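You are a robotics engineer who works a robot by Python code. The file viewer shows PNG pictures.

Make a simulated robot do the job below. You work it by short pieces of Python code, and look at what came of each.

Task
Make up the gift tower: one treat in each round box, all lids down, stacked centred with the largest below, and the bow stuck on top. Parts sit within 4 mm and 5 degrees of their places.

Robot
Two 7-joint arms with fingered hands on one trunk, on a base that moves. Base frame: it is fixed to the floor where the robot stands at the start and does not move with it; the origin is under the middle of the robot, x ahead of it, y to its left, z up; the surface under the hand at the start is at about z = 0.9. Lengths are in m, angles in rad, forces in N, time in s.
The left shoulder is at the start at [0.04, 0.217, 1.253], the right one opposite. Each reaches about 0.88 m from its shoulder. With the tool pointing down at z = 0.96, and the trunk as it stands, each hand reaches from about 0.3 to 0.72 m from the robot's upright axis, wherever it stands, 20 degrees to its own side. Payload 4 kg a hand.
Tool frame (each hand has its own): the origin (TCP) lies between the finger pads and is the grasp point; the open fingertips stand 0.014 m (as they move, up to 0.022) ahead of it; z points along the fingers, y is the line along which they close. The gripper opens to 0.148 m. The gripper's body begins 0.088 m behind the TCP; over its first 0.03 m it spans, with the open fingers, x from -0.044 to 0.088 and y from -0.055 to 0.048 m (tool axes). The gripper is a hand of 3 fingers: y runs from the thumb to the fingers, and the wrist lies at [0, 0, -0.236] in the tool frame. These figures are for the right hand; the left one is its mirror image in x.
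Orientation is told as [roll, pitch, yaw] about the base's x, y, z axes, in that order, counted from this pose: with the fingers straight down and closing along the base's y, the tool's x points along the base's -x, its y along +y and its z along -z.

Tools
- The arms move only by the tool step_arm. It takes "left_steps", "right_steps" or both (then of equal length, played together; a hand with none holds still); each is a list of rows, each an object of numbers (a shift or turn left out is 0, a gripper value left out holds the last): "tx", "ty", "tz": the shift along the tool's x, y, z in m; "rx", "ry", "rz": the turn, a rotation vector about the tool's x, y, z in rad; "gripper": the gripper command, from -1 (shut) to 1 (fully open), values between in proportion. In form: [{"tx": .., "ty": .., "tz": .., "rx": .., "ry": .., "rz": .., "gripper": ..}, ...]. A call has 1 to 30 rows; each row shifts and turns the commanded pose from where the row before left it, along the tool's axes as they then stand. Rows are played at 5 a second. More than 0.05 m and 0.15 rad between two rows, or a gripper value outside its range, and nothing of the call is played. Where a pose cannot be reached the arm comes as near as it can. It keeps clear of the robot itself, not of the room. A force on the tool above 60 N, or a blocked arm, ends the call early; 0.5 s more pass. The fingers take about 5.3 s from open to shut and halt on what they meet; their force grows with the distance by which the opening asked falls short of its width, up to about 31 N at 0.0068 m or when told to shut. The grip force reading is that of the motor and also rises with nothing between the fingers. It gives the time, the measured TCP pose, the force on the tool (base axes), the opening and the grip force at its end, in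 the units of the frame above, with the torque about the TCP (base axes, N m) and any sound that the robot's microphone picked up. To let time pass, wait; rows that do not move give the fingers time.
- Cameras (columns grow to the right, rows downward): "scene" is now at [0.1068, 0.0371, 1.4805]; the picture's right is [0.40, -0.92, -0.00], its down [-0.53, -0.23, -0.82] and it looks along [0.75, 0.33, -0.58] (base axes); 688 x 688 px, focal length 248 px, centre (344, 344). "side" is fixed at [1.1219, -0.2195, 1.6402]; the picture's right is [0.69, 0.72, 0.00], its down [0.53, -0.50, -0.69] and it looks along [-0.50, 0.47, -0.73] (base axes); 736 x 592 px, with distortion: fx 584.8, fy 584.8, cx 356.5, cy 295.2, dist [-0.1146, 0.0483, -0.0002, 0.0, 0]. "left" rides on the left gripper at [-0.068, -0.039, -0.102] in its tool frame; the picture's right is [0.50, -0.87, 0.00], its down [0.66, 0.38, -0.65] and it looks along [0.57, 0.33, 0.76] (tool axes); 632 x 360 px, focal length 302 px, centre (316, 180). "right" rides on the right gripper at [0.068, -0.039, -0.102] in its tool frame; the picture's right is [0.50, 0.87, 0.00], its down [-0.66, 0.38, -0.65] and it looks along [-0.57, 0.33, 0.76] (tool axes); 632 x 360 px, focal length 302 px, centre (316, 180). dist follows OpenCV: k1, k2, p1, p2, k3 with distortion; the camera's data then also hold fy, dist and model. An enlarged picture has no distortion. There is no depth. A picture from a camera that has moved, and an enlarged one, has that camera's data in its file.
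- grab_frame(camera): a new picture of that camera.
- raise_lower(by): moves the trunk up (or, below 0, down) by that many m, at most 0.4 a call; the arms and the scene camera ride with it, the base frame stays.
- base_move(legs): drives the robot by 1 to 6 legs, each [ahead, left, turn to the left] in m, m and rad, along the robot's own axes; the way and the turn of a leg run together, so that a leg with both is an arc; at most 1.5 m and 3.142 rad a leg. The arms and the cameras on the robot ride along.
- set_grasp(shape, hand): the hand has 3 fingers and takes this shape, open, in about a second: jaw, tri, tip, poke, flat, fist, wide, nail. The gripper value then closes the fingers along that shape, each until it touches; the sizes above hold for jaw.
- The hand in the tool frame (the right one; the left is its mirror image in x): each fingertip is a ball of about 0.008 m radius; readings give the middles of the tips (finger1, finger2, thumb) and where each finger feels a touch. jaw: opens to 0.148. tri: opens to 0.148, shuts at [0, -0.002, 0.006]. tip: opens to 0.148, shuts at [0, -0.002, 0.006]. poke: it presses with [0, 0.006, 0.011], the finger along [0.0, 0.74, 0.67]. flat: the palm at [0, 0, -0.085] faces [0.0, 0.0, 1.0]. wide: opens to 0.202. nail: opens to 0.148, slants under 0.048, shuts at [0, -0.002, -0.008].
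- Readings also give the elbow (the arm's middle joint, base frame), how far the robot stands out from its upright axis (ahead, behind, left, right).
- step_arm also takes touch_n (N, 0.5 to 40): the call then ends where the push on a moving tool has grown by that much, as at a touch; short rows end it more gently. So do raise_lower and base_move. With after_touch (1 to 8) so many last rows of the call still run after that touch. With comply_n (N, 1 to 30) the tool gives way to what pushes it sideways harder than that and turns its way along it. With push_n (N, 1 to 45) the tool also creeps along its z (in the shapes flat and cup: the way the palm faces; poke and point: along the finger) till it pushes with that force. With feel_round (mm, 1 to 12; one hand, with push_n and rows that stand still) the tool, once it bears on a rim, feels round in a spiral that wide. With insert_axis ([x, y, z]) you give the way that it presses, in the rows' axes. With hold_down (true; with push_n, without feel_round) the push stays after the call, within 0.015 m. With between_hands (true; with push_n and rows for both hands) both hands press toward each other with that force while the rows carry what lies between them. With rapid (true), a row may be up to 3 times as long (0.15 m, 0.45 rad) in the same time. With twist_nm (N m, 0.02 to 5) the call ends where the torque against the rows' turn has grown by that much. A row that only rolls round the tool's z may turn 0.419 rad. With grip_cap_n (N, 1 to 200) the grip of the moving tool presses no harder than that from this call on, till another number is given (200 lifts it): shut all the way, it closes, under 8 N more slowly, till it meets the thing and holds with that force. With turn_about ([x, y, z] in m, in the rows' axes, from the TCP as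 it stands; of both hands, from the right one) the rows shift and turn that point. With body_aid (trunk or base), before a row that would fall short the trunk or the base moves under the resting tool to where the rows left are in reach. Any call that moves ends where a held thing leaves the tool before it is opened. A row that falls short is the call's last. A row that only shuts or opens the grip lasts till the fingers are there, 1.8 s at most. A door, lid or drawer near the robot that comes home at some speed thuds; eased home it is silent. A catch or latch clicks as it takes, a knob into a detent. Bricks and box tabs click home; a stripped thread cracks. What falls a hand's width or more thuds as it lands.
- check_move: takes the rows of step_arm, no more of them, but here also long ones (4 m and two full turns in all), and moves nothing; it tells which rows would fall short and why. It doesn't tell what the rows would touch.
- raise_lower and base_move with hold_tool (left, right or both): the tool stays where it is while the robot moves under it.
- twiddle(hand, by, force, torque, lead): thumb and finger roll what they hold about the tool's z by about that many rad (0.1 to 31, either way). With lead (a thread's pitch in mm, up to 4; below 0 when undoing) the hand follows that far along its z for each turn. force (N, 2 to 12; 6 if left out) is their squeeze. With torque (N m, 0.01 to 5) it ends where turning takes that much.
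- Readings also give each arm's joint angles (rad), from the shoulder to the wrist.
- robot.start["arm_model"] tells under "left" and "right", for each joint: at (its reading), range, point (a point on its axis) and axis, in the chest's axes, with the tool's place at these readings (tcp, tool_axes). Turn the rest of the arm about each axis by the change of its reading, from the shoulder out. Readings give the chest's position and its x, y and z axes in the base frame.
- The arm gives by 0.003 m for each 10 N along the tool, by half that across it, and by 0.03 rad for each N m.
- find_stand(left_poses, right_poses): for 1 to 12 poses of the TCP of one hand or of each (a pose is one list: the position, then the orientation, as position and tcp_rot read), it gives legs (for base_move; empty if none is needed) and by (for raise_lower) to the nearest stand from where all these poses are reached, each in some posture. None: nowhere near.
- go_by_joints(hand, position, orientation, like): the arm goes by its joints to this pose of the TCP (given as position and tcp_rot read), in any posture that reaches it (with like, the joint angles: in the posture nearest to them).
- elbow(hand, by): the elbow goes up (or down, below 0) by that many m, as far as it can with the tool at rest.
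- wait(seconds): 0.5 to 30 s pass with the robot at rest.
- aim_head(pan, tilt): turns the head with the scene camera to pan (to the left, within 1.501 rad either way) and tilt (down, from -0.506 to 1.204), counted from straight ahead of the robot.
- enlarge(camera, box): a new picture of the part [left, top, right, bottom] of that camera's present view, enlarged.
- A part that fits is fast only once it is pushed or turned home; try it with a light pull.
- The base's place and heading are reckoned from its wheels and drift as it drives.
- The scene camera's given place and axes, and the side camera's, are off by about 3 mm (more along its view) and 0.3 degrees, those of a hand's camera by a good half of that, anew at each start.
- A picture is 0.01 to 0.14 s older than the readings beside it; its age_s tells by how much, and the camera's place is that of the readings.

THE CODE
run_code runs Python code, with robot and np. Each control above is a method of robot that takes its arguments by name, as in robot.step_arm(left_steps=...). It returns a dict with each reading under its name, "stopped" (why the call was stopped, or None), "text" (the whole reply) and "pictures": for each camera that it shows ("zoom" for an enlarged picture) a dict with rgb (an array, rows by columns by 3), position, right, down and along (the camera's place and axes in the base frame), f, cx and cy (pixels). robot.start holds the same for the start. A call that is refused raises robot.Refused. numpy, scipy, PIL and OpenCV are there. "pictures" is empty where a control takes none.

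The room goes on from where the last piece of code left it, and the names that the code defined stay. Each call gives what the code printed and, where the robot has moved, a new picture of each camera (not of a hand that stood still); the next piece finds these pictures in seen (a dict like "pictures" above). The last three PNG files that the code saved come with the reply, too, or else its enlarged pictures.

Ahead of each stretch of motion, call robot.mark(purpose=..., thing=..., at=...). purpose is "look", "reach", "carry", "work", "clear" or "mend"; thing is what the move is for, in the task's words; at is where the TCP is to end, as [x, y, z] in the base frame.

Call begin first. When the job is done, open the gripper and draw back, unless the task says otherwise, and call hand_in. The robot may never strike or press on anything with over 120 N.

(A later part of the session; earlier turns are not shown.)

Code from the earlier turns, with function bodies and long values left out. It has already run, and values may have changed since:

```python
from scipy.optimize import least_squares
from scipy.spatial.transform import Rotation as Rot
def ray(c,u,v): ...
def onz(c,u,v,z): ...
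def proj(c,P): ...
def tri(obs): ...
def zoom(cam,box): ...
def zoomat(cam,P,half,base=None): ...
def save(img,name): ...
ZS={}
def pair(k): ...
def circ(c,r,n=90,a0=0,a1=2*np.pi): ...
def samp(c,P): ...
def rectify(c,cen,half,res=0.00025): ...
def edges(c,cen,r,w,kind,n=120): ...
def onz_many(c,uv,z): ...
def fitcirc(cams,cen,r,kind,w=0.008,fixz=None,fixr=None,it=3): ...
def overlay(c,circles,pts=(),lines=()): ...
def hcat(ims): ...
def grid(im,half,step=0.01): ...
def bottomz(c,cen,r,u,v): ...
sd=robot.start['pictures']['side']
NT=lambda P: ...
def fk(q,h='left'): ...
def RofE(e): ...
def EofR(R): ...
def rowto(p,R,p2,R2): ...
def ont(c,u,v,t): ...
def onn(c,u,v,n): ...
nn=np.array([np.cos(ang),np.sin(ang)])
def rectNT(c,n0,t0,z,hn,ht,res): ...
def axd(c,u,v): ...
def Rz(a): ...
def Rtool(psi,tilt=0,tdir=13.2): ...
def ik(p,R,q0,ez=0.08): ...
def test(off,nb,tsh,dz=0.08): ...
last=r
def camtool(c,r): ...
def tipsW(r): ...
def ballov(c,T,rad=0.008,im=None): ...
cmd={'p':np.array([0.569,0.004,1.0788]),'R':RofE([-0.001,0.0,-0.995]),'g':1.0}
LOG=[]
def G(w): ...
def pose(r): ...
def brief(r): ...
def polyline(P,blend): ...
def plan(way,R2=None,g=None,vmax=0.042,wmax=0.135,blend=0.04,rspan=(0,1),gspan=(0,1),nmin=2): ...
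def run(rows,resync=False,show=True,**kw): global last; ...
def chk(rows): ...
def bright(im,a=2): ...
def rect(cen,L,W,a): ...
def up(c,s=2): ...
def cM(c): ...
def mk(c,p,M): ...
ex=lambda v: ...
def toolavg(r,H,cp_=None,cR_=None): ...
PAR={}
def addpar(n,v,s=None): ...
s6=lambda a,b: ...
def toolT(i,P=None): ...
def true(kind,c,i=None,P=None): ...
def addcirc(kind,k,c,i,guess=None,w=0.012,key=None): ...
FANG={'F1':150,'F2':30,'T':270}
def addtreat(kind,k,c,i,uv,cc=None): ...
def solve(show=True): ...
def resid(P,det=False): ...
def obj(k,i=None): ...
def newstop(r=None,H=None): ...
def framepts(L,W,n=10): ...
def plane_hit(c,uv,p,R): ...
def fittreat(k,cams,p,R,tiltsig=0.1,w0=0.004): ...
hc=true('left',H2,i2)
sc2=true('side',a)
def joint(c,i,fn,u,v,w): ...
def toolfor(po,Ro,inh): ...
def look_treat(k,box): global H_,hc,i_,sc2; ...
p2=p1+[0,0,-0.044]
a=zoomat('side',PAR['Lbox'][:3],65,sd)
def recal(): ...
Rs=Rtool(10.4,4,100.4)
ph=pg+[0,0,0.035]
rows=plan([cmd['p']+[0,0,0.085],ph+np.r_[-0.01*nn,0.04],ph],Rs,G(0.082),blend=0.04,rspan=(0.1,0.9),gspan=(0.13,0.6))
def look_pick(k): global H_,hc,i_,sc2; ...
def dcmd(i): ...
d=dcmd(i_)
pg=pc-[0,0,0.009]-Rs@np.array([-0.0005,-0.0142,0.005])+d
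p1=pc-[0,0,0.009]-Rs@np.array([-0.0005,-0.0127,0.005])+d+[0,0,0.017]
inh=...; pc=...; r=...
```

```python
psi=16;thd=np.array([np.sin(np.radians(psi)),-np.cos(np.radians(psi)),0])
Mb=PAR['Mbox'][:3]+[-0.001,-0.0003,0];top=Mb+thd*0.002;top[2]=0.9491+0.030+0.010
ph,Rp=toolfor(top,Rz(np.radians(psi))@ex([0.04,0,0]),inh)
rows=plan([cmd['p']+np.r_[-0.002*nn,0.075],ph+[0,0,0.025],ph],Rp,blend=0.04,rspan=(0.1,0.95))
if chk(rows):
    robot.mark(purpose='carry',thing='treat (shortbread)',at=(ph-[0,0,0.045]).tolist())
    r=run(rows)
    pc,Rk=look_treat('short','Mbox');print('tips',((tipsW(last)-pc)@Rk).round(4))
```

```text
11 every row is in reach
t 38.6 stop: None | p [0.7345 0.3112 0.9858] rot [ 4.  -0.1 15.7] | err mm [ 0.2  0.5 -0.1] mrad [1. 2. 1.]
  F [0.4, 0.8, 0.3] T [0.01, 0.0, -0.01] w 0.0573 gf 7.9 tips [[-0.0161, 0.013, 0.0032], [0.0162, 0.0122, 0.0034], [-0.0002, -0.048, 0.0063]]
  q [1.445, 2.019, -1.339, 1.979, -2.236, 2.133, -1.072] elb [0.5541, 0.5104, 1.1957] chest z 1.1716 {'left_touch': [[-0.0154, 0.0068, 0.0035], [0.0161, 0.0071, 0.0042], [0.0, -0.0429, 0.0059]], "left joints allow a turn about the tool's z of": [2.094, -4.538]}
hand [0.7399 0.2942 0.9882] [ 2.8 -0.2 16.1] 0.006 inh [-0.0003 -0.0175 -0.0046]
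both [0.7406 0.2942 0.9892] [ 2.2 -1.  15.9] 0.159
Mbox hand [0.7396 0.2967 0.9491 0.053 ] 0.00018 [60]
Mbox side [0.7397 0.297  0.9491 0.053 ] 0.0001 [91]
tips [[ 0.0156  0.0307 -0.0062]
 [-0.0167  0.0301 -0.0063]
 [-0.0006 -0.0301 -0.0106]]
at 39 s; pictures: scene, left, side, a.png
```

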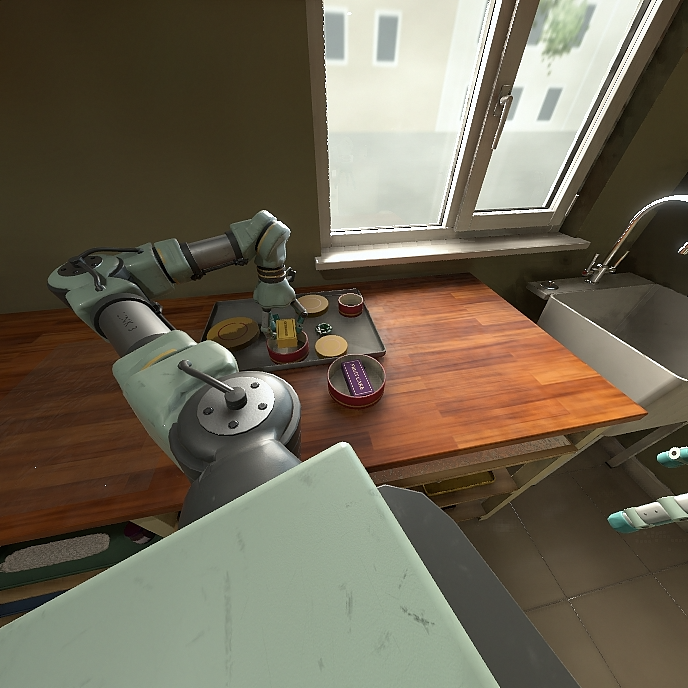

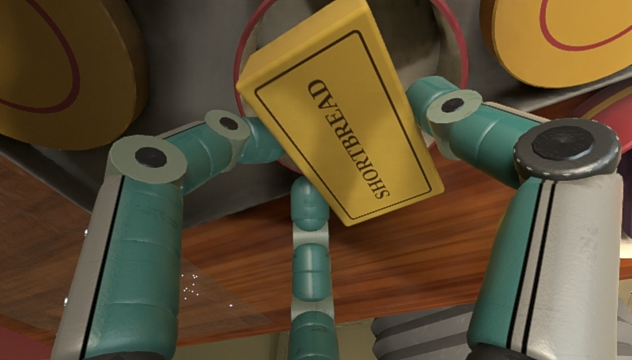

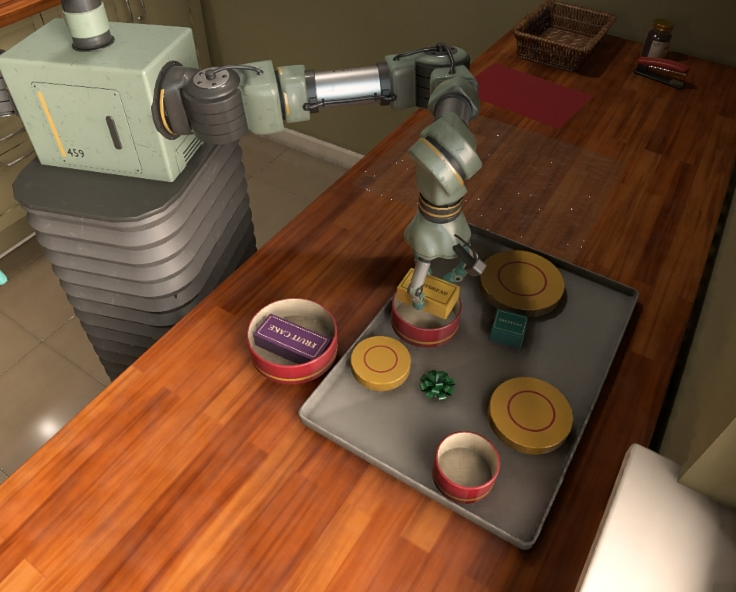

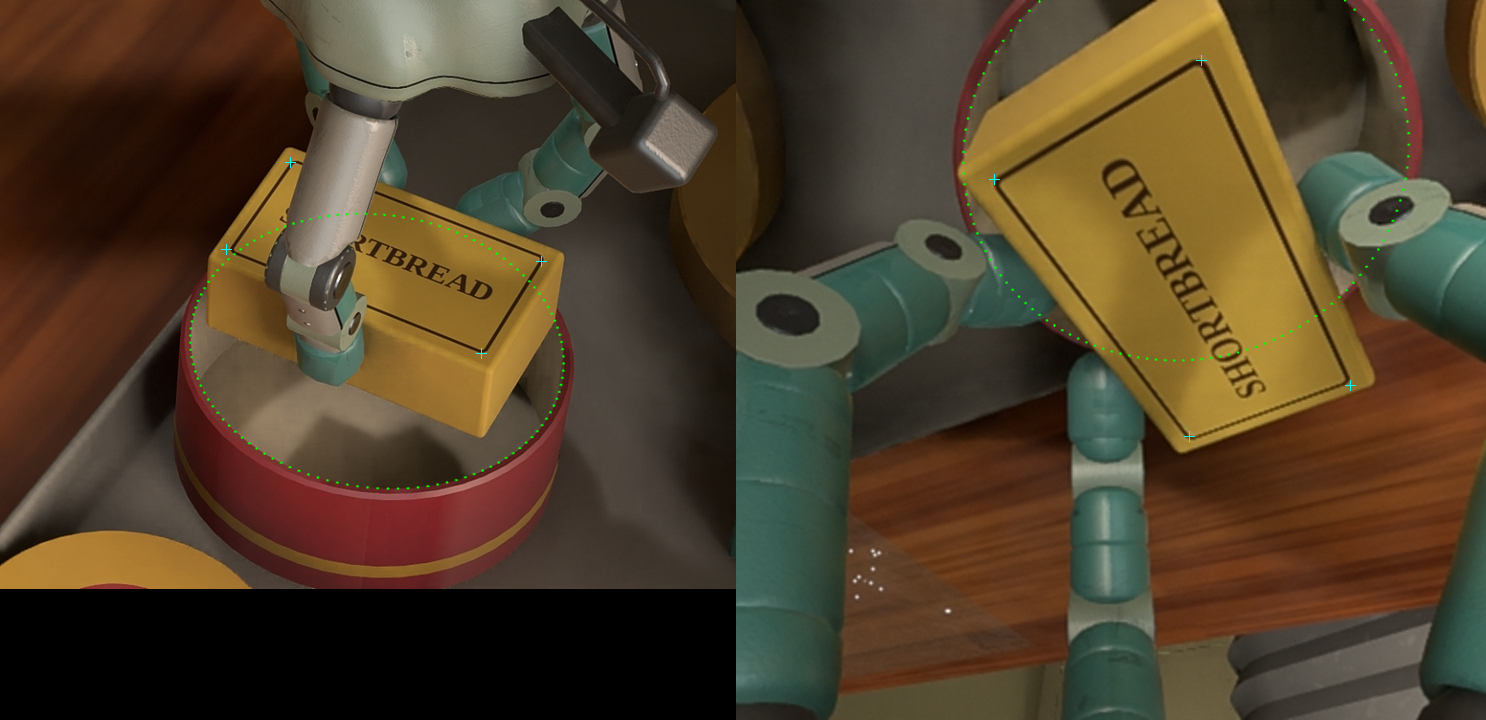

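```python
jf=joint(hc,i_,'F1',228,123,0.0082);jf2=joint(hc,i_,'F1',151,157,0.0092);jt=joint(hc,i_,'T',452,104,0.0082);print(jf,jf2,jt)
def clearance(box,dz,dr,jf,jf2,jt,shift=(0,0)):
    pt,Rt=toolT(i_);rim=circ(PAR[box][:3],PAR[box][3],360);out=[]
    for fn,tip in zip(('F1','F2','T'),last['left_fingertips']):
        a_=np.radians(FANG[fn]);e=np.array([np.cos(a_),np.sin(a_),0]);j3=jt if fn=='T' else jf;j2=np.array([0.064,-0.047]) if fn=='T' else jf2
        A=np.array(tip)+e*(0.002+dr)+[0,0,0.001];B=e*(j3[0]+dr*0.8)+[0,0,j3[1]];C=e*(j2[0]+dr*0.4)+[0,0,j2[1]]
        X=pt+[*shift,-dz]+np.r_[np.linspace(A,B,12),np.linspace(B,C,12)]@Rt.T
        out.append(np.linalg.norm(X[:,None]-rim[None],axis=2).min()-0.0095)
    return (np.array(out)*1000).round(1)
for dz in (0.040,0.043,0.046,0.049):print(dz,(pc[2]-dz-0.030-0.908).round(4),clearance('Mbox',dz,0,jf,jf2,jt),clearance('Mbox',dz,0.003,jf,jf2,jt))
```

```text
[ 0.0382 -0.0157] [ 0.0514 -0.0446] [ 0.0536 -0.0173]
0.04 0.0102 [3.  2.2 5.7] [0.9 0.2 3.2]
0.043 0.0072 [1.4 0.5 5.1] [-0.6 -1.4  2.6]
0.046 0.0042 [-0.3 -1.1  4.2] [-2.2 -3.1  2.1]
0.049 0.0012 [-1.9 -2.8  3. ] [-3.7 -4.6  1. ]
at 39 s; pictures: none, as the robot has not moved
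```

```python
r=run(plan([cmd['p']+[0.0003,-0.0003,-0.043]],vmax=0.012),touch_n=3)
if r['left_position'][2]<0.948:
    robot.mark(purpose='clear',thing='treat (shortbread)',at=(cmd['p']+[0,0,0.04]).tolist())
    r=run([{'gripper':G(0.0625)}])
    if 'left_touch' not in r or r['left_gripper_force']<1:
        Rs=Rtool(26.4)
        pg=PAR['truf'][:3]+[-0.001,-0.0008,-0.007]-Rs@np.array([0,-0.018,0.006]);ph=pg+[0,0,0.033]
        rows=plan([cmd['p']+[0,0,0.055],ph+[0,0,0.028],ph],Rs,G(0.090),blend=0.028,rspan=(0.15,0.9),gspan=(0.2,0.8),vmax=0.03)
        if chk(rows):
            robot.mark(purpose='reach',thing='treat (truffles)',at=pg.tolist())
            r=run(rows);pc,Rk=look_pick('truf')
```

```text
t 41.0 stop: None | p [0.7353 0.3109 0.9432] rot [ 4.  -0.1 15.7] | err mm [0.7 0.5 0.3] mrad [1. 2. 1.]
  F [0.9, -0.5, 0.5] T [0.02, 0.04, 0.0] w 0.057 gf 8.3 tips [[-0.0161, 0.013, 0.0032], [0.0162, 0.0122, 0.0034], [-0.0002, -0.048, 0.0063]]
  q [1.525, 2.018, -1.524, 1.991, -2.236, 1.998, -0.991] elb [0.5509, 0.5068, 1.1806] chest z 1.1733 {'left_touch': [[-0.0163, 0.0067, 0.0039], [0.0157, 0.007, 0.0029], [0.0001, -0.0417, 0.0058]], "left joints allow a turn about the tool's z of": [2.094, -4.363]}
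t 41.8 stop: None | p [0.7351 0.3109 0.9434] rot [ 4.  -0.1 15.7] | err mm [0.5 0.5 0.5] mrad [1. 2. 1.]
  F [0.1, -0.2, 0.4] T [-0.01, 0.0, -0.01] w 0.0614 gf 0.0 tips [[-0.0181, 0.0143, 0.0037], [0.0182, 0.0139, 0.0031], [0.0004, -0.0512, 0.0053]]
  q [1.525, 2.019, -1.524, 1.991, -2.236, 1.998, -0.991] elb [0.5509, 0.5068, 1.1806] chest z 1.1732 {'left_mean force': [0.02, -0.25, 0.28], 'left_touch': [None, [0.0357, 0.0263, -0.0033], None], 'right_mean force': [0.01, 0.1, 0.15], "left joints allow a turn about the tool's z of": [2.094, -4.363]}
10 every row is in reach
t 44.1 stop: None | p [0.8432 0.388  0.9659] rot [ 0.   0.1 26.3] | err mm [-0.6 -0.4 -0.9] mrad [-1.  2. -2.]
  F [-0.6, 0.0, -0.1] T [-0.03, -0.04, -0.01] w 0.0878 gf 0.0 tips [[-0.0448, 0.0255, 0.0047], [0.0454, 0.0258, 0.0057], [0.0003, -0.0518, 0.0061]]
  q [1.463, 1.93, -1.421, 1.396, -2.197, 1.988, -1.299] elb [0.5775, 0.4854, 1.188] chest z 1.1735 {"left joints allow a turn about the tool's z of": [1.745, -4.538]}
hand [0.8502 0.372  0.9315] [-0.1  0.3 25.6] 0.093 vs [0.8528 0.3731 0.9348 0.0467 0.0387 0.4608] tool [0.8435 0.3877 0.9661] cmd [0.8438 0.3884 0.9668]
at 44 s; pictures: scene, left, side, a.png
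```

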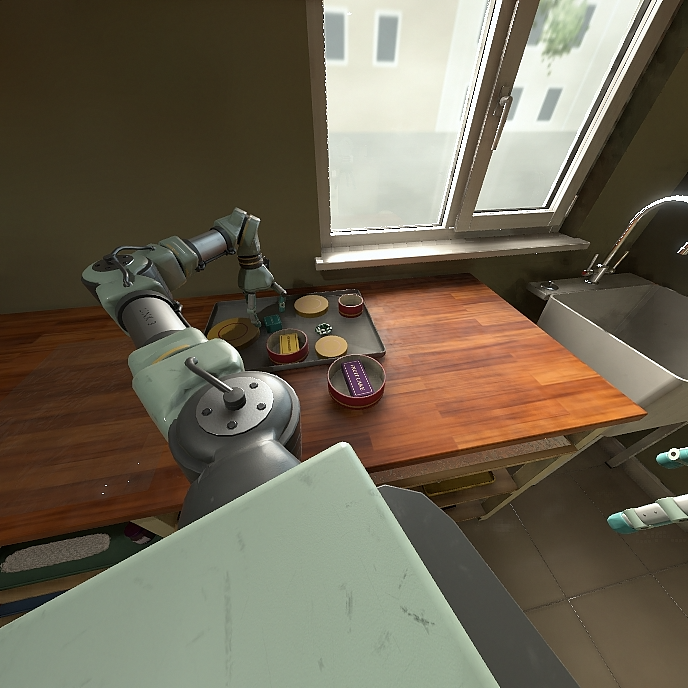

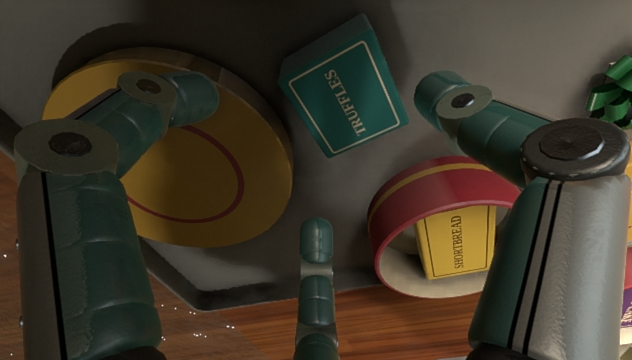

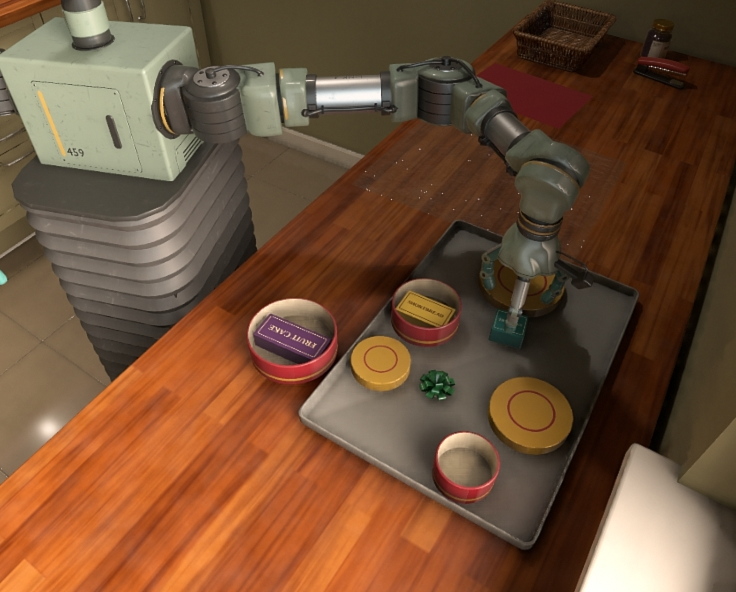

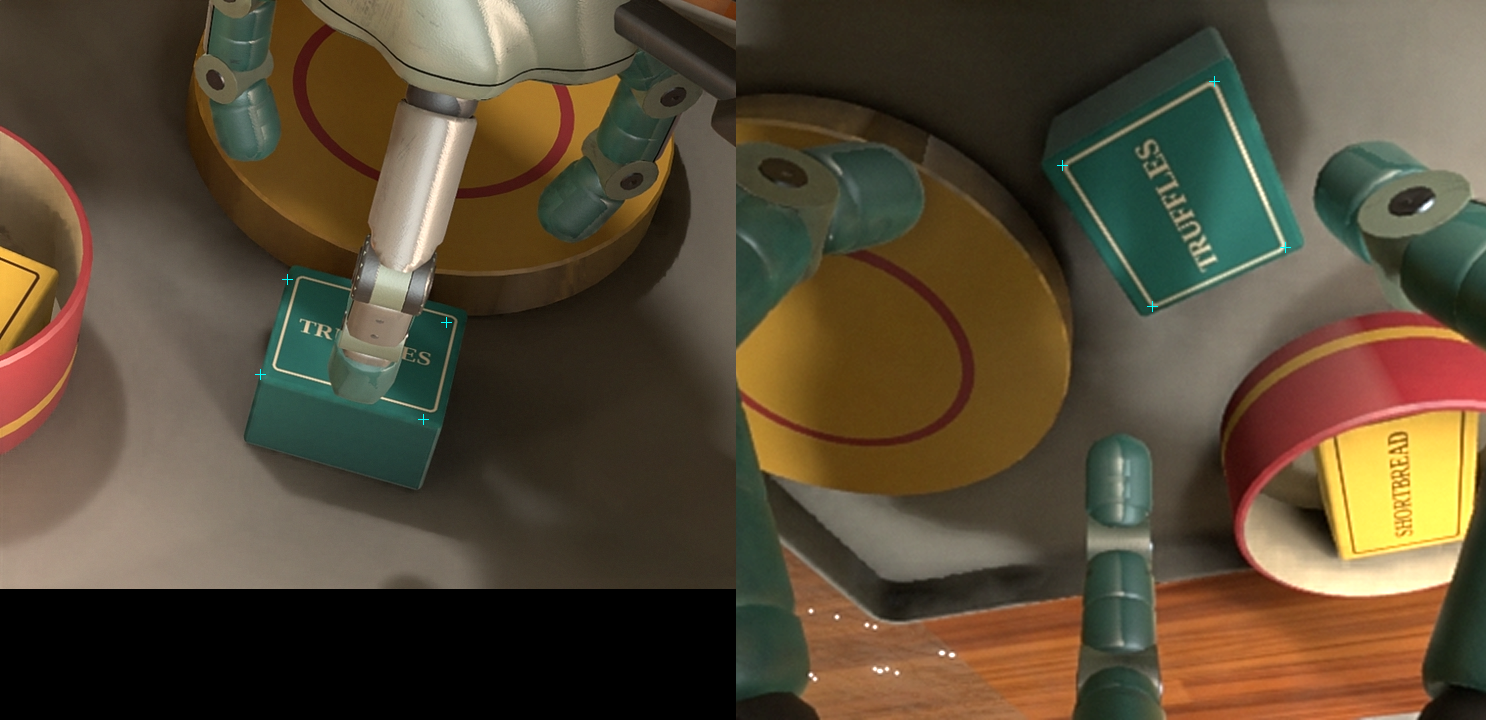

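```python
for w0 in (0.0025,0.002):
    pc,Rk,e=fittreat('truf',[hc],PAR['truf'][:3]+[-0.001,0,0],Rz(PAR['truf'][5]),tiltsig=0.003,w0=w0);print(pc.round(4),Rot.from_matrix(Rk).as_euler('xyz',degrees=True).round(1),e)
print(fitcirc([hc],PAR['Llid'][:3],0.0412,'ring',w=0.005,fixz=0.9243),PAR['Llid'])
save(bright(hcat([grid(rectify(c,PAR['truf'][:3],0.05,0.0002),0.05) for c in (hc,true('side',ZS['truf']))]),1.6),'a.png')
```

```text
[0.8502 0.372  0.9315] [-0.1  0.3 25.6] 0.09601460112100037
[0.8502 0.372  0.9315] [-0.1  0.3 25.6] 0.09601460186381244
(array([0.80247743, 0.4793418 , 0.9243    , 0.0410455 ]), np.float64(8.15193653586066e-06), [79]) [0.80263936 0.48048931 0.92425478 0.04122529]
at 44 s; pictures: a.png
```

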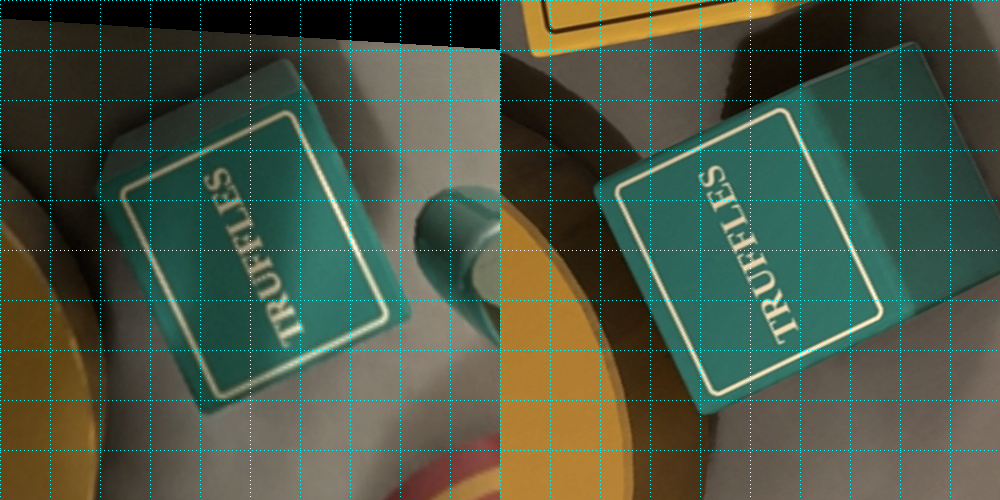

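```python
PAR['truf'][3:5]=[0.0453,0.0380]
pc,Rk,e=fittreat('truf',[hc],PAR['truf'][:3]+[-0.001,-0.001,0],Rz(PAR['truf'][5]),tiltsig=0.003,w0=0.002);print(pc.round(4),Rot.from_matrix(Rk).as_euler('xyz',degrees=True).round(1),e)
pc=np.array([0.8518,0.3721,0.9344]);d=dcmd(i_)
pg=pc-[0,0,0.0075]-Rs@np.array([0,-0.0185,0.006])+d
p1=pc-[0,0,0.0075]-Rs@np.array([0,-0.0170,0.006])+d+[0,0,0.015]
r=run(plan([p1,pg],vmax=0.012,blend=0.006),touch_n=4)
if not r['stopped']:
    r=run([{'gripper':-1}],grip_cap_n=6)
    pc,Rk=look_pick('truf');pc,Rk,e=fittreat('truf',[hc],pc,Rk);pt,Rt=toolT(i_);inh=(Rt.T@(pc-pt),Rt.T@Rk)
    print(inh[0].round(4),Rot.from_matrix(Rk).as_euler('xyz',degrees=True).round(1),'tips',((tipsW(last)-pc)@Rk).round(4))
```

```text
[0.8516 0.3722 0.934 ] [-0.3  1.9 25.8] 0.04916034777981658
t 46.1 stop: None | p [0.8446 0.3889 0.9345] rot [ 0.   0.1 26.3] | err mm [ 0.7 -0.5  0.9] mrad [-1.  2. -2.]
  F [0.1, 0.4, -0.5] T [-0.02, 0.01, 0.0] w 0.0878 gf 0.0 tips [[-0.0448, 0.0255, 0.0047], [0.0454, 0.0258, 0.0057], [0.0003, -0.0518, 0.0061]]
  q [1.511, 1.932, -1.552, 1.398, -2.136, 1.864, -1.239] elb [0.5779, 0.486, 1.1798] chest z 1.1735 {"left joints allow a turn about the tool's z of": [1.745, -4.538]}
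t 48.1 stop: None | p [0.8449 0.3888 0.9346] rot [ 0.   0.1 26.5] | err mm [ 1.  -0.6  1. ] mrad [-1.  2.  2.]
  F [-0.7, 0.3, -0.5] T [0.01, 0.0, -0.02] w 0.0563 gf 6.2 tips [[-0.0321, 0.0178, 0.0061], [0.0322, 0.0179, 0.0056], [-0.0008, -0.0342, 0.0053]]
  q [1.511, 1.932, -1.552, 1.396, -2.136, 1.864, -1.239] elb [0.5779, 0.486, 1.1798] chest z 1.1734 {'left_mean force': [-0.01, 0.08, 0.19], 'left_touch': [[-0.0262, 0.0181, 0.0062], [0.0261, 0.0184, 0.0062], [0.0002, -0.0281, 0.0045]], 'right_mean force': [0.05, -0.08, 0.05], "left joints allow a turn about the tool's z of": [1.745, -4.538]}
hand [0.8545 0.37   0.9372] [-0.   0.  25.2] 0.115 vs [0.8528 0.3731 0.9348 0.0453 0.038  0.4608] tool [0.8449 0.389  0.9341] cmd [0.8439 0.3894 0.9336]
[-0.0002 -0.0214 -0.0032] [-0.  -0.2 25.2] tips [[ 0.0309  0.0397 -0.009 ]
 [-0.0334  0.0383 -0.0082]
 [ 0.0008 -0.013  -0.0081]]
at 48 s; pictures: scene, left, side, a.png
```

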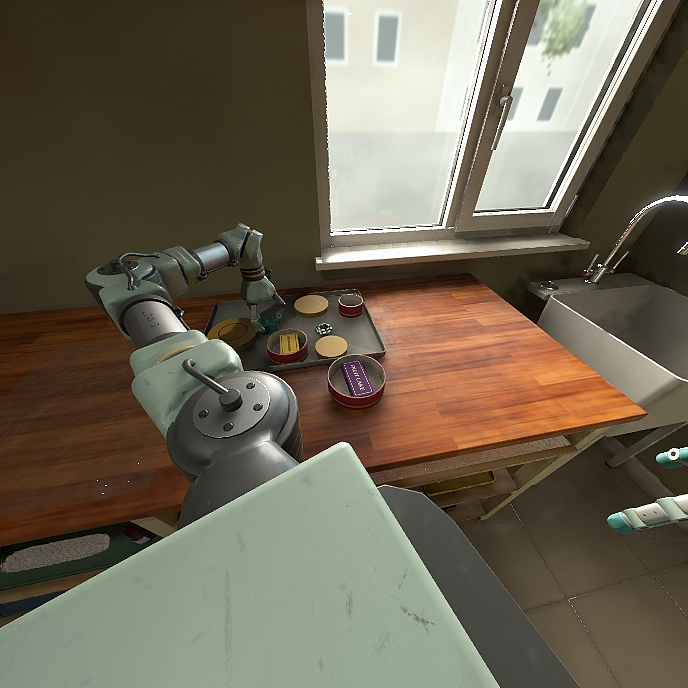

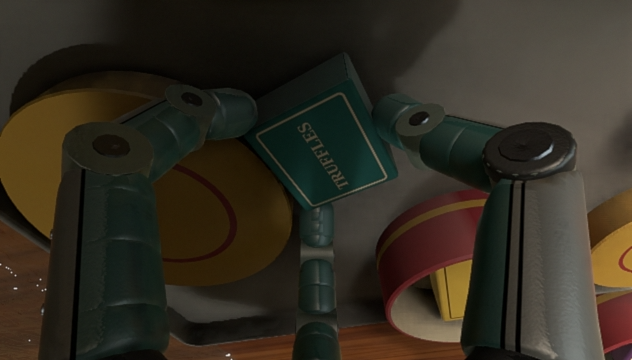

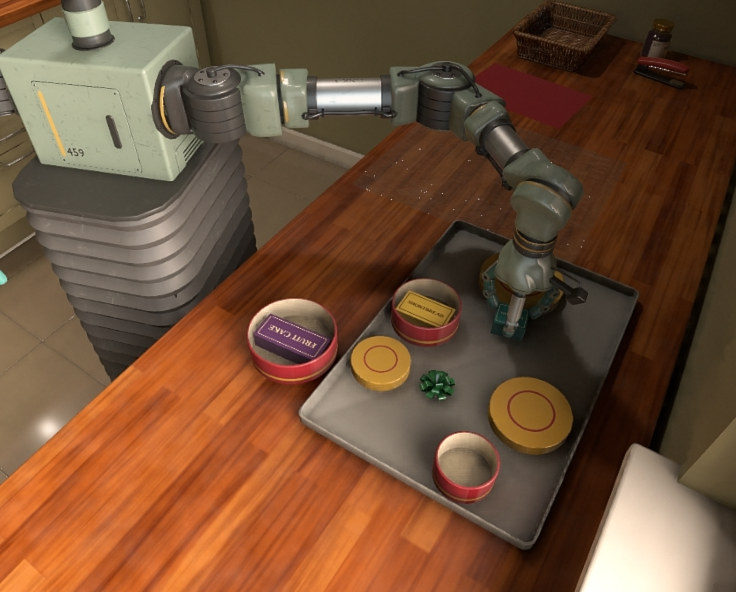

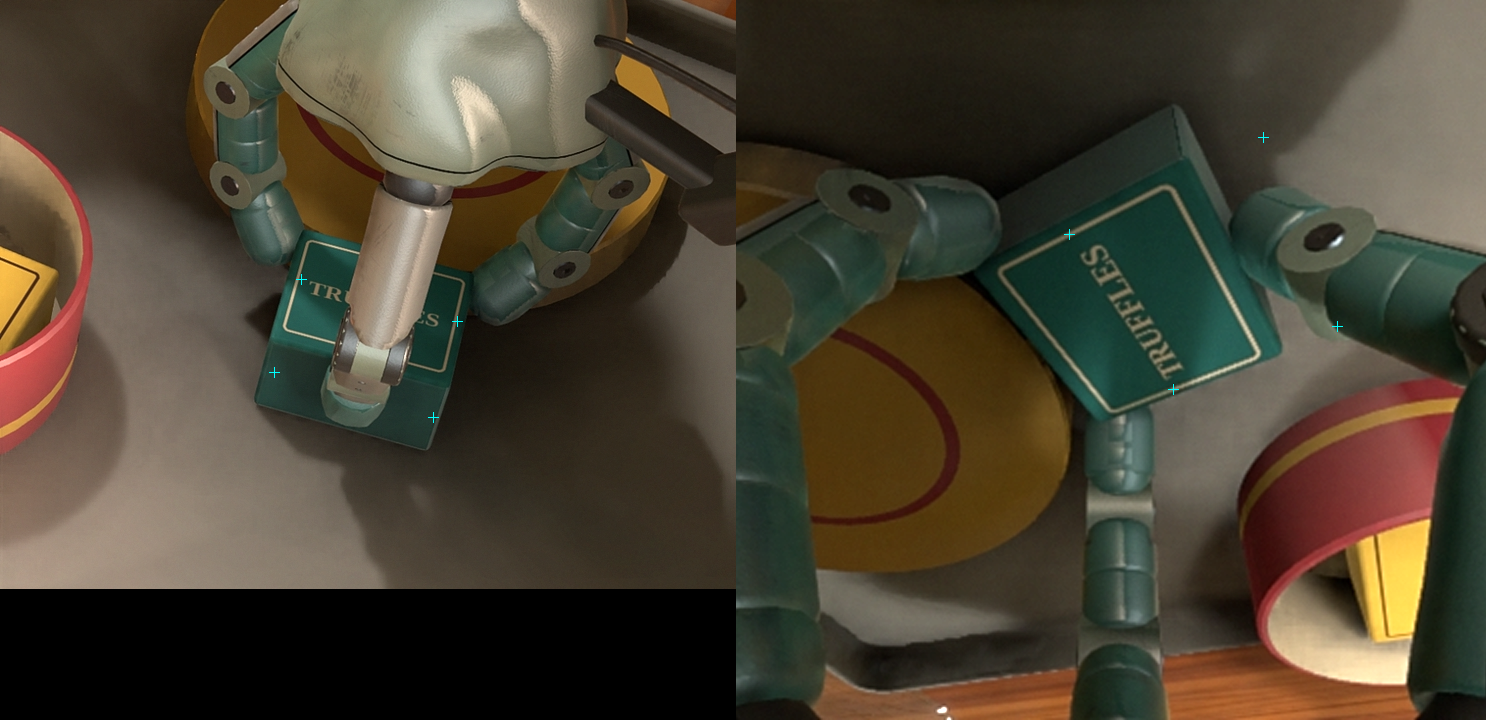

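```python
pt,Rt=toolT(i_);g0=pt+Rt@np.array([0,-0.005,0]);g0[2]=0.9345
pc,Rk,e=fittreat('truf',[hc],g0,Rz(np.radians(26)),w0=0.003);inh=(Rt.T@(pc-pt),Rt.T@Rk)
print(e,pc.round(4),inh[0].round(4),Rot.from_matrix(Rk).as_euler('xyz',degrees=True).round(1),'tips',((tipsW(last)-pc)@Rk).round(4))
Sb=PAR['Sbox'][:3]+[-0.0008,-0.0005,0];top=Sb+[0,0,0.038]
Rp=Rtool(20);ph=top-Rp@inh[0]
rows=plan([cmd['p']+[0,0,0.068],ph+[0,0,0.02],ph],Rp,blend=0.035,rspan=(0.1,0.95),vmax=0.035)
if e<0.08 and chk(rows):
    robot.mark(purpose='carry',thing='treat (truffles)',at=(ph-[0,0,0.022]).tolist())
    r=run(rows)
    pc,Rk=look_treat('truf','Sbox');print('tips',((tipsW(last)-pc)@Rk).round(4),tipsW(last).round(4))
```

```text
0.012578941472265667 [0.8465 0.3853 0.936 ] [ 0.0002 -0.0041 -0.0019] [-1.5  1.2 26.1] tips [[ 0.0322  0.0221 -0.0064]
 [-0.0321  0.0217 -0.0071]
 [ 0.0013 -0.0302 -0.0075]]
13 every row is in reach
t 52.2 stop: None | p [0.958  0.1331 0.985 ] rot [ 0.  -0.1 20.2] | err mm [ 0.5 -0.3 -0.3] mrad [ 1. -2.  4.]
  F [-0.8, -0.2, -0.5] T [0.0, -0.03, 0.02] w 0.0563 gf 6.0 tips [[-0.0309, 0.0196, 0.0055], [0.0325, 0.0196, 0.0059], [-0.0008, -0.0342, 0.0053]]
  q [1.592, 1.18, -1.333, 0.73, -2.515, 2.166, -1.445] elb [0.7001, 0.251, 1.1817] chest z 1.1708 {'left_touch': [[-0.0258, 0.0189, 0.0059], [0.0254, 0.0189, 0.0059], [0.0003, -0.026, 0.005]], "left joints allow a turn about the tool's z of": [1.571, -4.538]}
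hand [0.9593 0.1301 0.9871] [-1.3  0.8 20. ] 0.022 inh [ 0.0005 -0.0032 -0.0017]
both [0.9608 0.13   0.9892] [-2.7 -0.7 19.9] 0.204
Sbox hand [0.9581 0.1284 0.9492 0.0387] 0.00011 [89]
Sbox side [0.9594 0.13   0.9492 0.0388] 0.0001 [101]
tips [[ 0.0307  0.0231 -0.0065]
 [-0.0327  0.023  -0.0079]
 [ 0.0008 -0.0307 -0.0081]] [[0.9802 0.1622 0.9796]
 [0.9207 0.1403 0.979 ]
 [0.9706 0.1013 0.9797]]
at 52 s; pictures: scene, left, side, a.png
```

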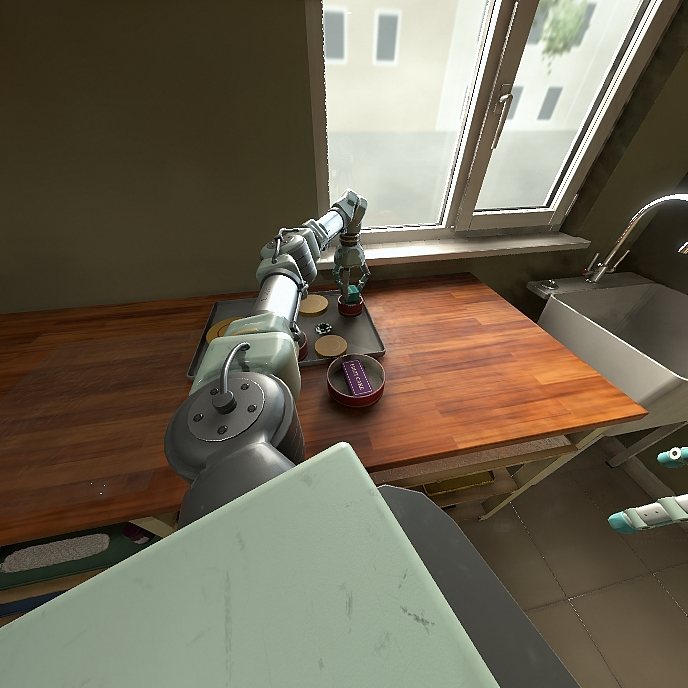

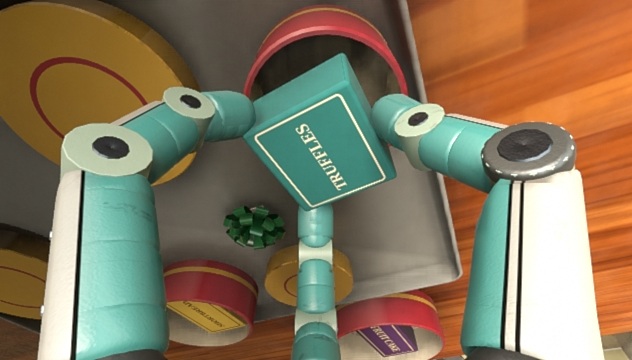

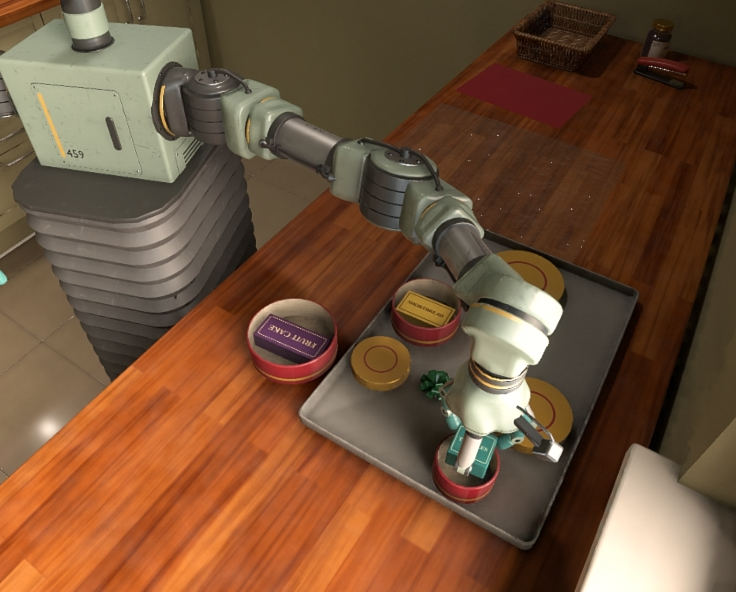

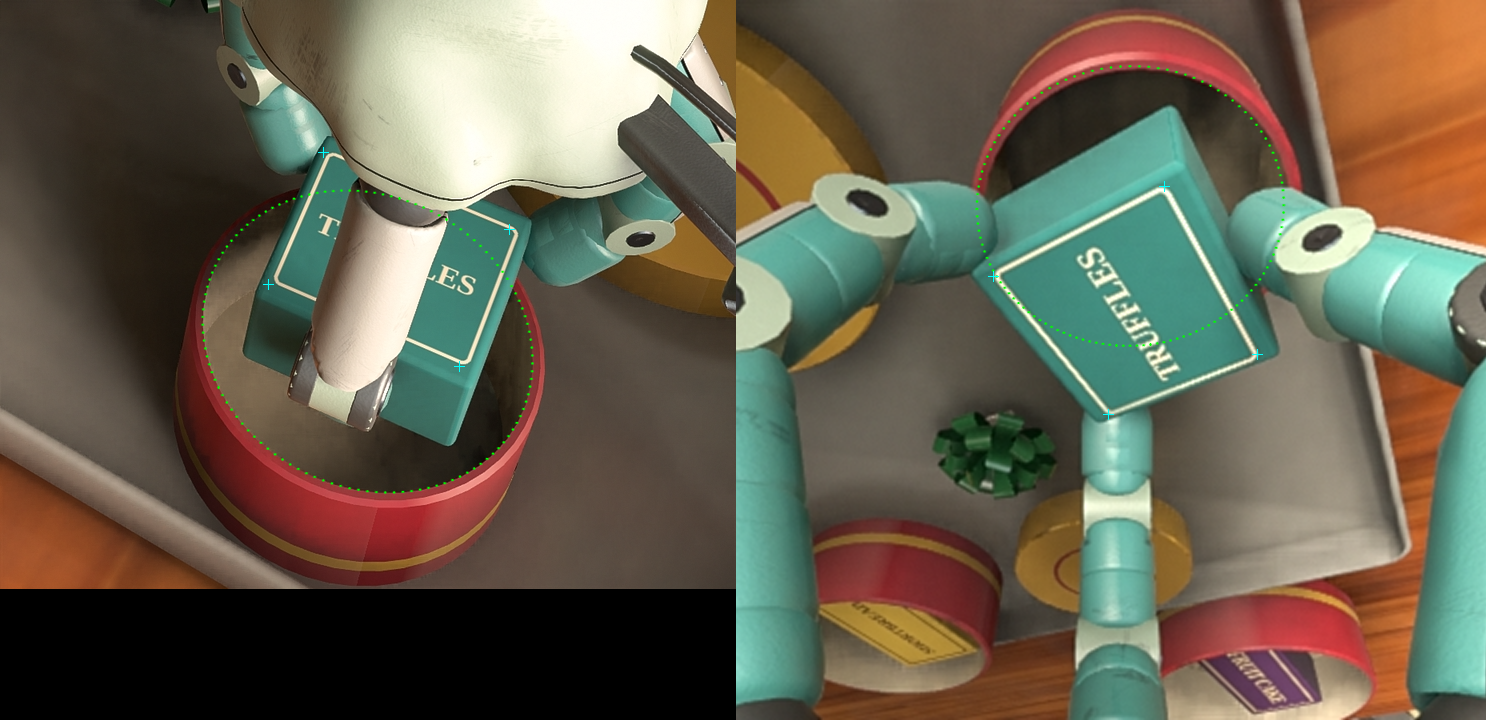

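```python
HS=(i_,H_)
p1=cmd['p']+[-0.0012,-0.0015,-0.006];p2=p1+[0,0,-0.0155]
r=run(plan([p1,p2],vmax=0.006,blend=0.003),touch_n=2.5)
if r['left_position'][2]<0.968:
    robot.mark(purpose='clear',thing='treat (truffles)',at=(cmd['p']+[-0.01,0.02,0.045]).tolist())
    r=run([{'gripper':G(0.070)}])
    a=zoomat('side',PAR['Sbox'][:3],65,sd);b=robot.grab_frame(camera='left')['pictures']['left'];save(hcat([a['rgb'],b['rgb']]),'a.png')
```

```text
t 54.1 stop: None | p [0.9558 0.131  0.9645] rot [ 0.  -0.1 20.1] | err mm [-0.5 -0.9  0.7] mrad [ 0. -1.  1.]
  F [-0.4, -0.6, -0.8] T [-0.01, 0.02, -0.02] w 0.0559 gf 6.0 tips [[-0.0314, 0.0186, 0.0056], [0.0316, 0.0194, 0.0054], [0.0001, -0.0341, 0.0053]]
  q [1.517, 1.194, -1.3, 0.766, -2.466, 2.105, -1.388] elb [0.7011, 0.2523, 1.1719] chest z 1.1708 {'left_touch': [[-0.0262, 0.0186, 0.0062], [0.0261, 0.0188, 0.0046], [0.0001, -0.0269, 0.0057]], "left joints allow a turn about the tool's z of": [1.571, -4.538]}
t 55.3 stop: None | p [0.9557 0.1314 0.9646] rot [ 0.  -0.1 20.1] | err mm [-0.6 -0.5  0.8] mrad [ 0. -1.  1.]
  F [-1.1, -0.6, 0.5] T [0.0, -0.01, -0.01] w 0.0699 gf 0.1 tips [[-0.0374, 0.0218, 0.0053], [0.0371, 0.0202, 0.0063], [-0.0001, -0.0436, 0.006]]
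  q [1.517, 1.194, -1.3, 0.764, -2.468, 2.107, -1.388] elb [0.7011, 0.2523, 1.1719] chest z 1.1708 {'left_mean force': [0.13, -0.13, -0.27], 'right_mean force': [-0.22, 0.12, -0.02], "left joints allow a turn about the tool's z of": [1.571, -4.538]}
at 55 s; pictures: scene, left, side, a.png
```

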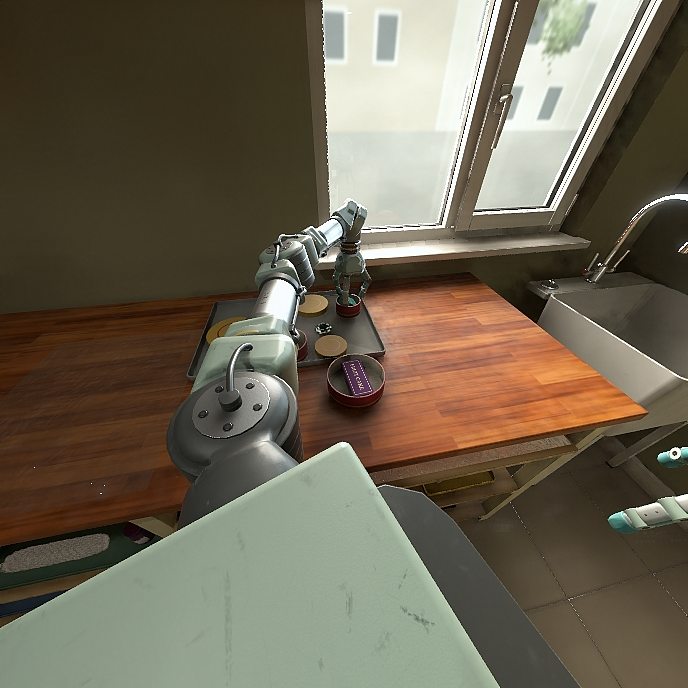

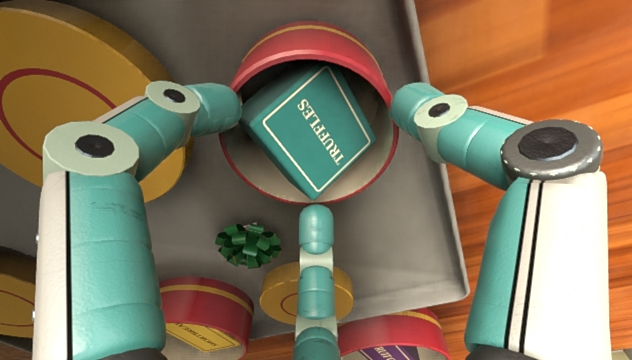

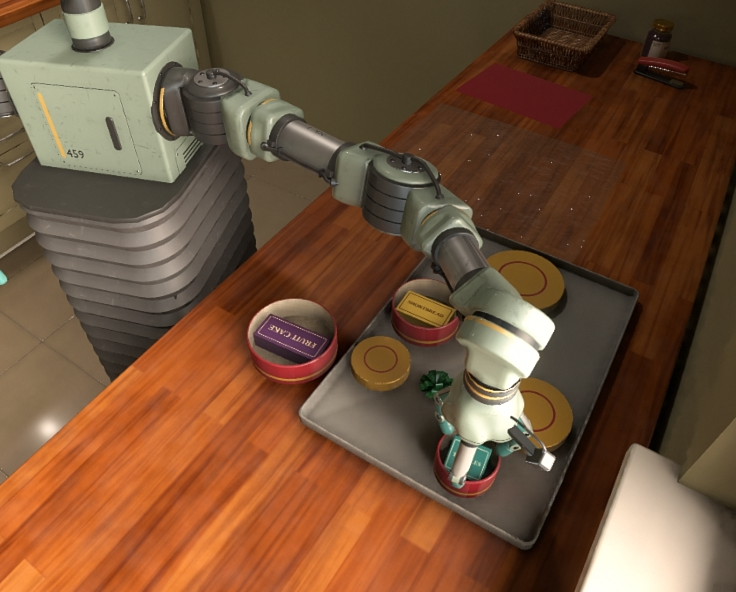

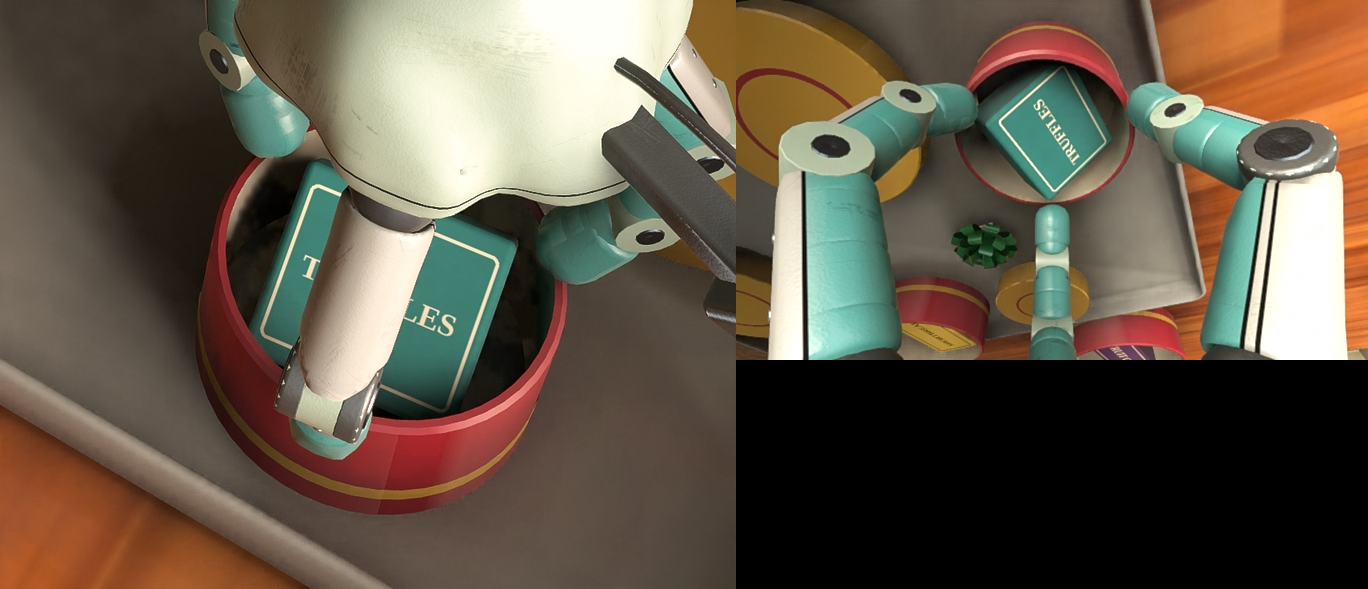

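```python
i_,H_=newstop();hc=true('left',H_,i_);sc2=true('side',a)
zh=zoom('left',[200,20,440,220]);zhc=true('left',zh,i_)
for c in (hc,sc2):print(fitcirc([c],PAR['Sbox'][:3]+[-0.004,0.011,0],0.039,'rim',w=0.008,fixz=0.9492))
uvh=np.array([(263,121),(328,65),(374,139),(318,193)])+0.5
L,W=PAR['truf'][3:5];X=np.array([[L/2,W/2,0],[L/2,-W/2,0],[-L/2,-W/2,0],[-L/2,W/2,0]])
def f(x):
    P=x[:3]+X@ex(x[3:]).T;return np.r_[(proj(hc,P)-uvh).ravel(),0.4*(proj(sc2,P[[0,2]]+[0.0013,0.0016,0])-[(501,260),(259,335)]).ravel()]
s=least_squares(f,[0.956,0.138,0.945,0,0,0.35]);print(s.x.round(4),s.fun.round(1))
pc,Rk,e=fittreat('truf',[zhc],s.x[:3],ex(s.x[3:]),w0=0.002);print(pc.round(4),Rot.from_matrix(Rk).as_euler('xyz',degrees=True).round(1),e)
B=np.array([[i*0.0257,j*0.023,k] for k in (0,-0.030) for i in (1,-1) for j in (1,-1)]);print((pc+B@Rk.T).round(4))
b=zoomat('scene',PAR['Sbox'][:3],30,seen['scene'])
save(bright(hcat([overlay(zhc,[],pc+B@Rk.T),b['rgb']]),1.5),'a.png')
```

```text
(array([0.9533916 , 0.13599005, 0.9492    , 0.03901241]), np.float64(0.00010602194239230436), [108])
(array([0.95556197, 0.1374127 , 0.9492    , 0.03869708]), np.float64(0.00010784539431611673), [77])
[0.958  0.128  0.9478 0.5562 0.1532 0.3615] [-0.4  0.2  0.2 -0.6 -1.   2.3  1.3 -1.3 -0.6 -0.2  1.   0.5]
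[0.9578 0.1287 0.9474] [34.9  1.8 21.1] 0.009594450657941442
[[0.9754 0.1557 0.9597]
 [0.9882 0.1202 0.9334]
 [0.9275 0.1373 0.9614]
 [0.9402 0.1018 0.9351]
 [0.9685 0.1715 0.9351]
 [0.9813 0.136  0.9088]
 [0.9206 0.153  0.9368]
 [0.9333 0.1175 0.9105]]
at 55 s; pictures: a.png
```

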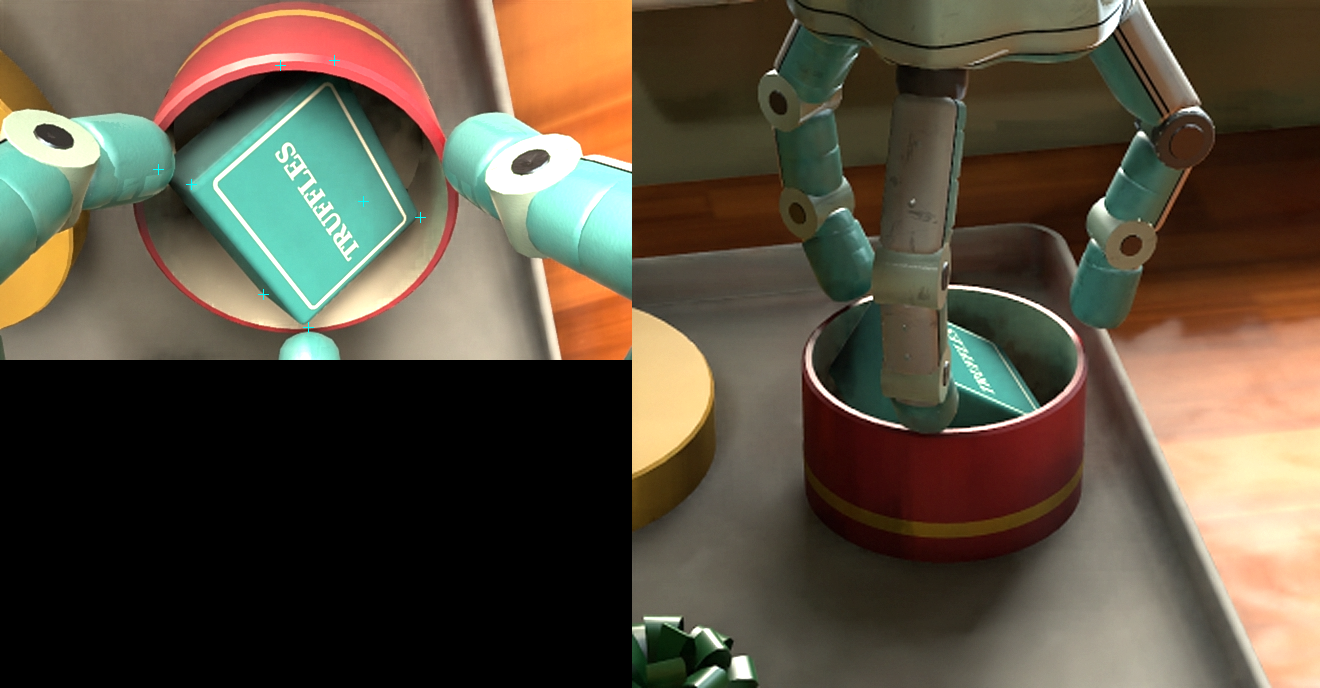

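```python
bc=np.array([0.9534,0.136,0]);ud=np.array([-np.sin(np.radians(21)),np.cos(np.radians(21)),0])
Rm=Rtool(21,8,111);tipT=np.array([0,-0.070,0.006])
def thumb_at(u,z):return bc+ud*u+[0,0,z]-Rm@tipT
pa=thumb_at(0.028,0.969)
rows=plan([cmd['p']+[0,0,0.03],pa+[0,0,0.014],pa],Rm,G(0.124),blend=0.015,vmax=0.02,rspan=(0.2,0.85),gspan=(0.1,0.7))
if chk(rows):
    robot.mark(purpose='mend',thing='treat (truffles)',at=thumb_at(0.0295,0.941).tolist())
    r=run(rows)
    T=tipsW(r);print(T.round(4),(T[2]-bc)@ud)
    i_,H_=newstop();hc=true('left',H_,i_)
    a=zoomat('side',PAR['Sbox'][:3],65,sd);b=zoomat('scene',PAR['Sbox'][:3],30);save(bright(hcat([a['rgb'],b['rgb']]),1.4),'a.png')
```

```text
10 every row is in reach
t 58.5 stop: None | p [0.9178 0.2254 0.9851] rot [ 8.  0. 21.] | err mm [-1.  -0.7  0.4] mrad [-1. -0.  0.]
  F [-0.1, 0.7, 1.0] T [-0.02, 0.02, -0.01] w 0.1239 gf 0.0 tips [[-0.0597, 0.036, 0.006], [0.0609, 0.0355, 0.0065], [0.0004, -0.0702, 0.0059]]
  q [1.642, 1.408, -1.466, 1.031, -2.592, 2.327, -1.466] elb [0.6856, 0.33, 1.1803] chest z 1.1708 {"left joints allow a turn about the tool's z of": [1.571, -4.538]}
[[0.9604 0.2809 0.9841]
 [0.848  0.2372 0.9836]
 [0.9421 0.1611 0.9695]] 0.027514342321778174
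at 58 s; pictures: scene, left, side, a.png
```

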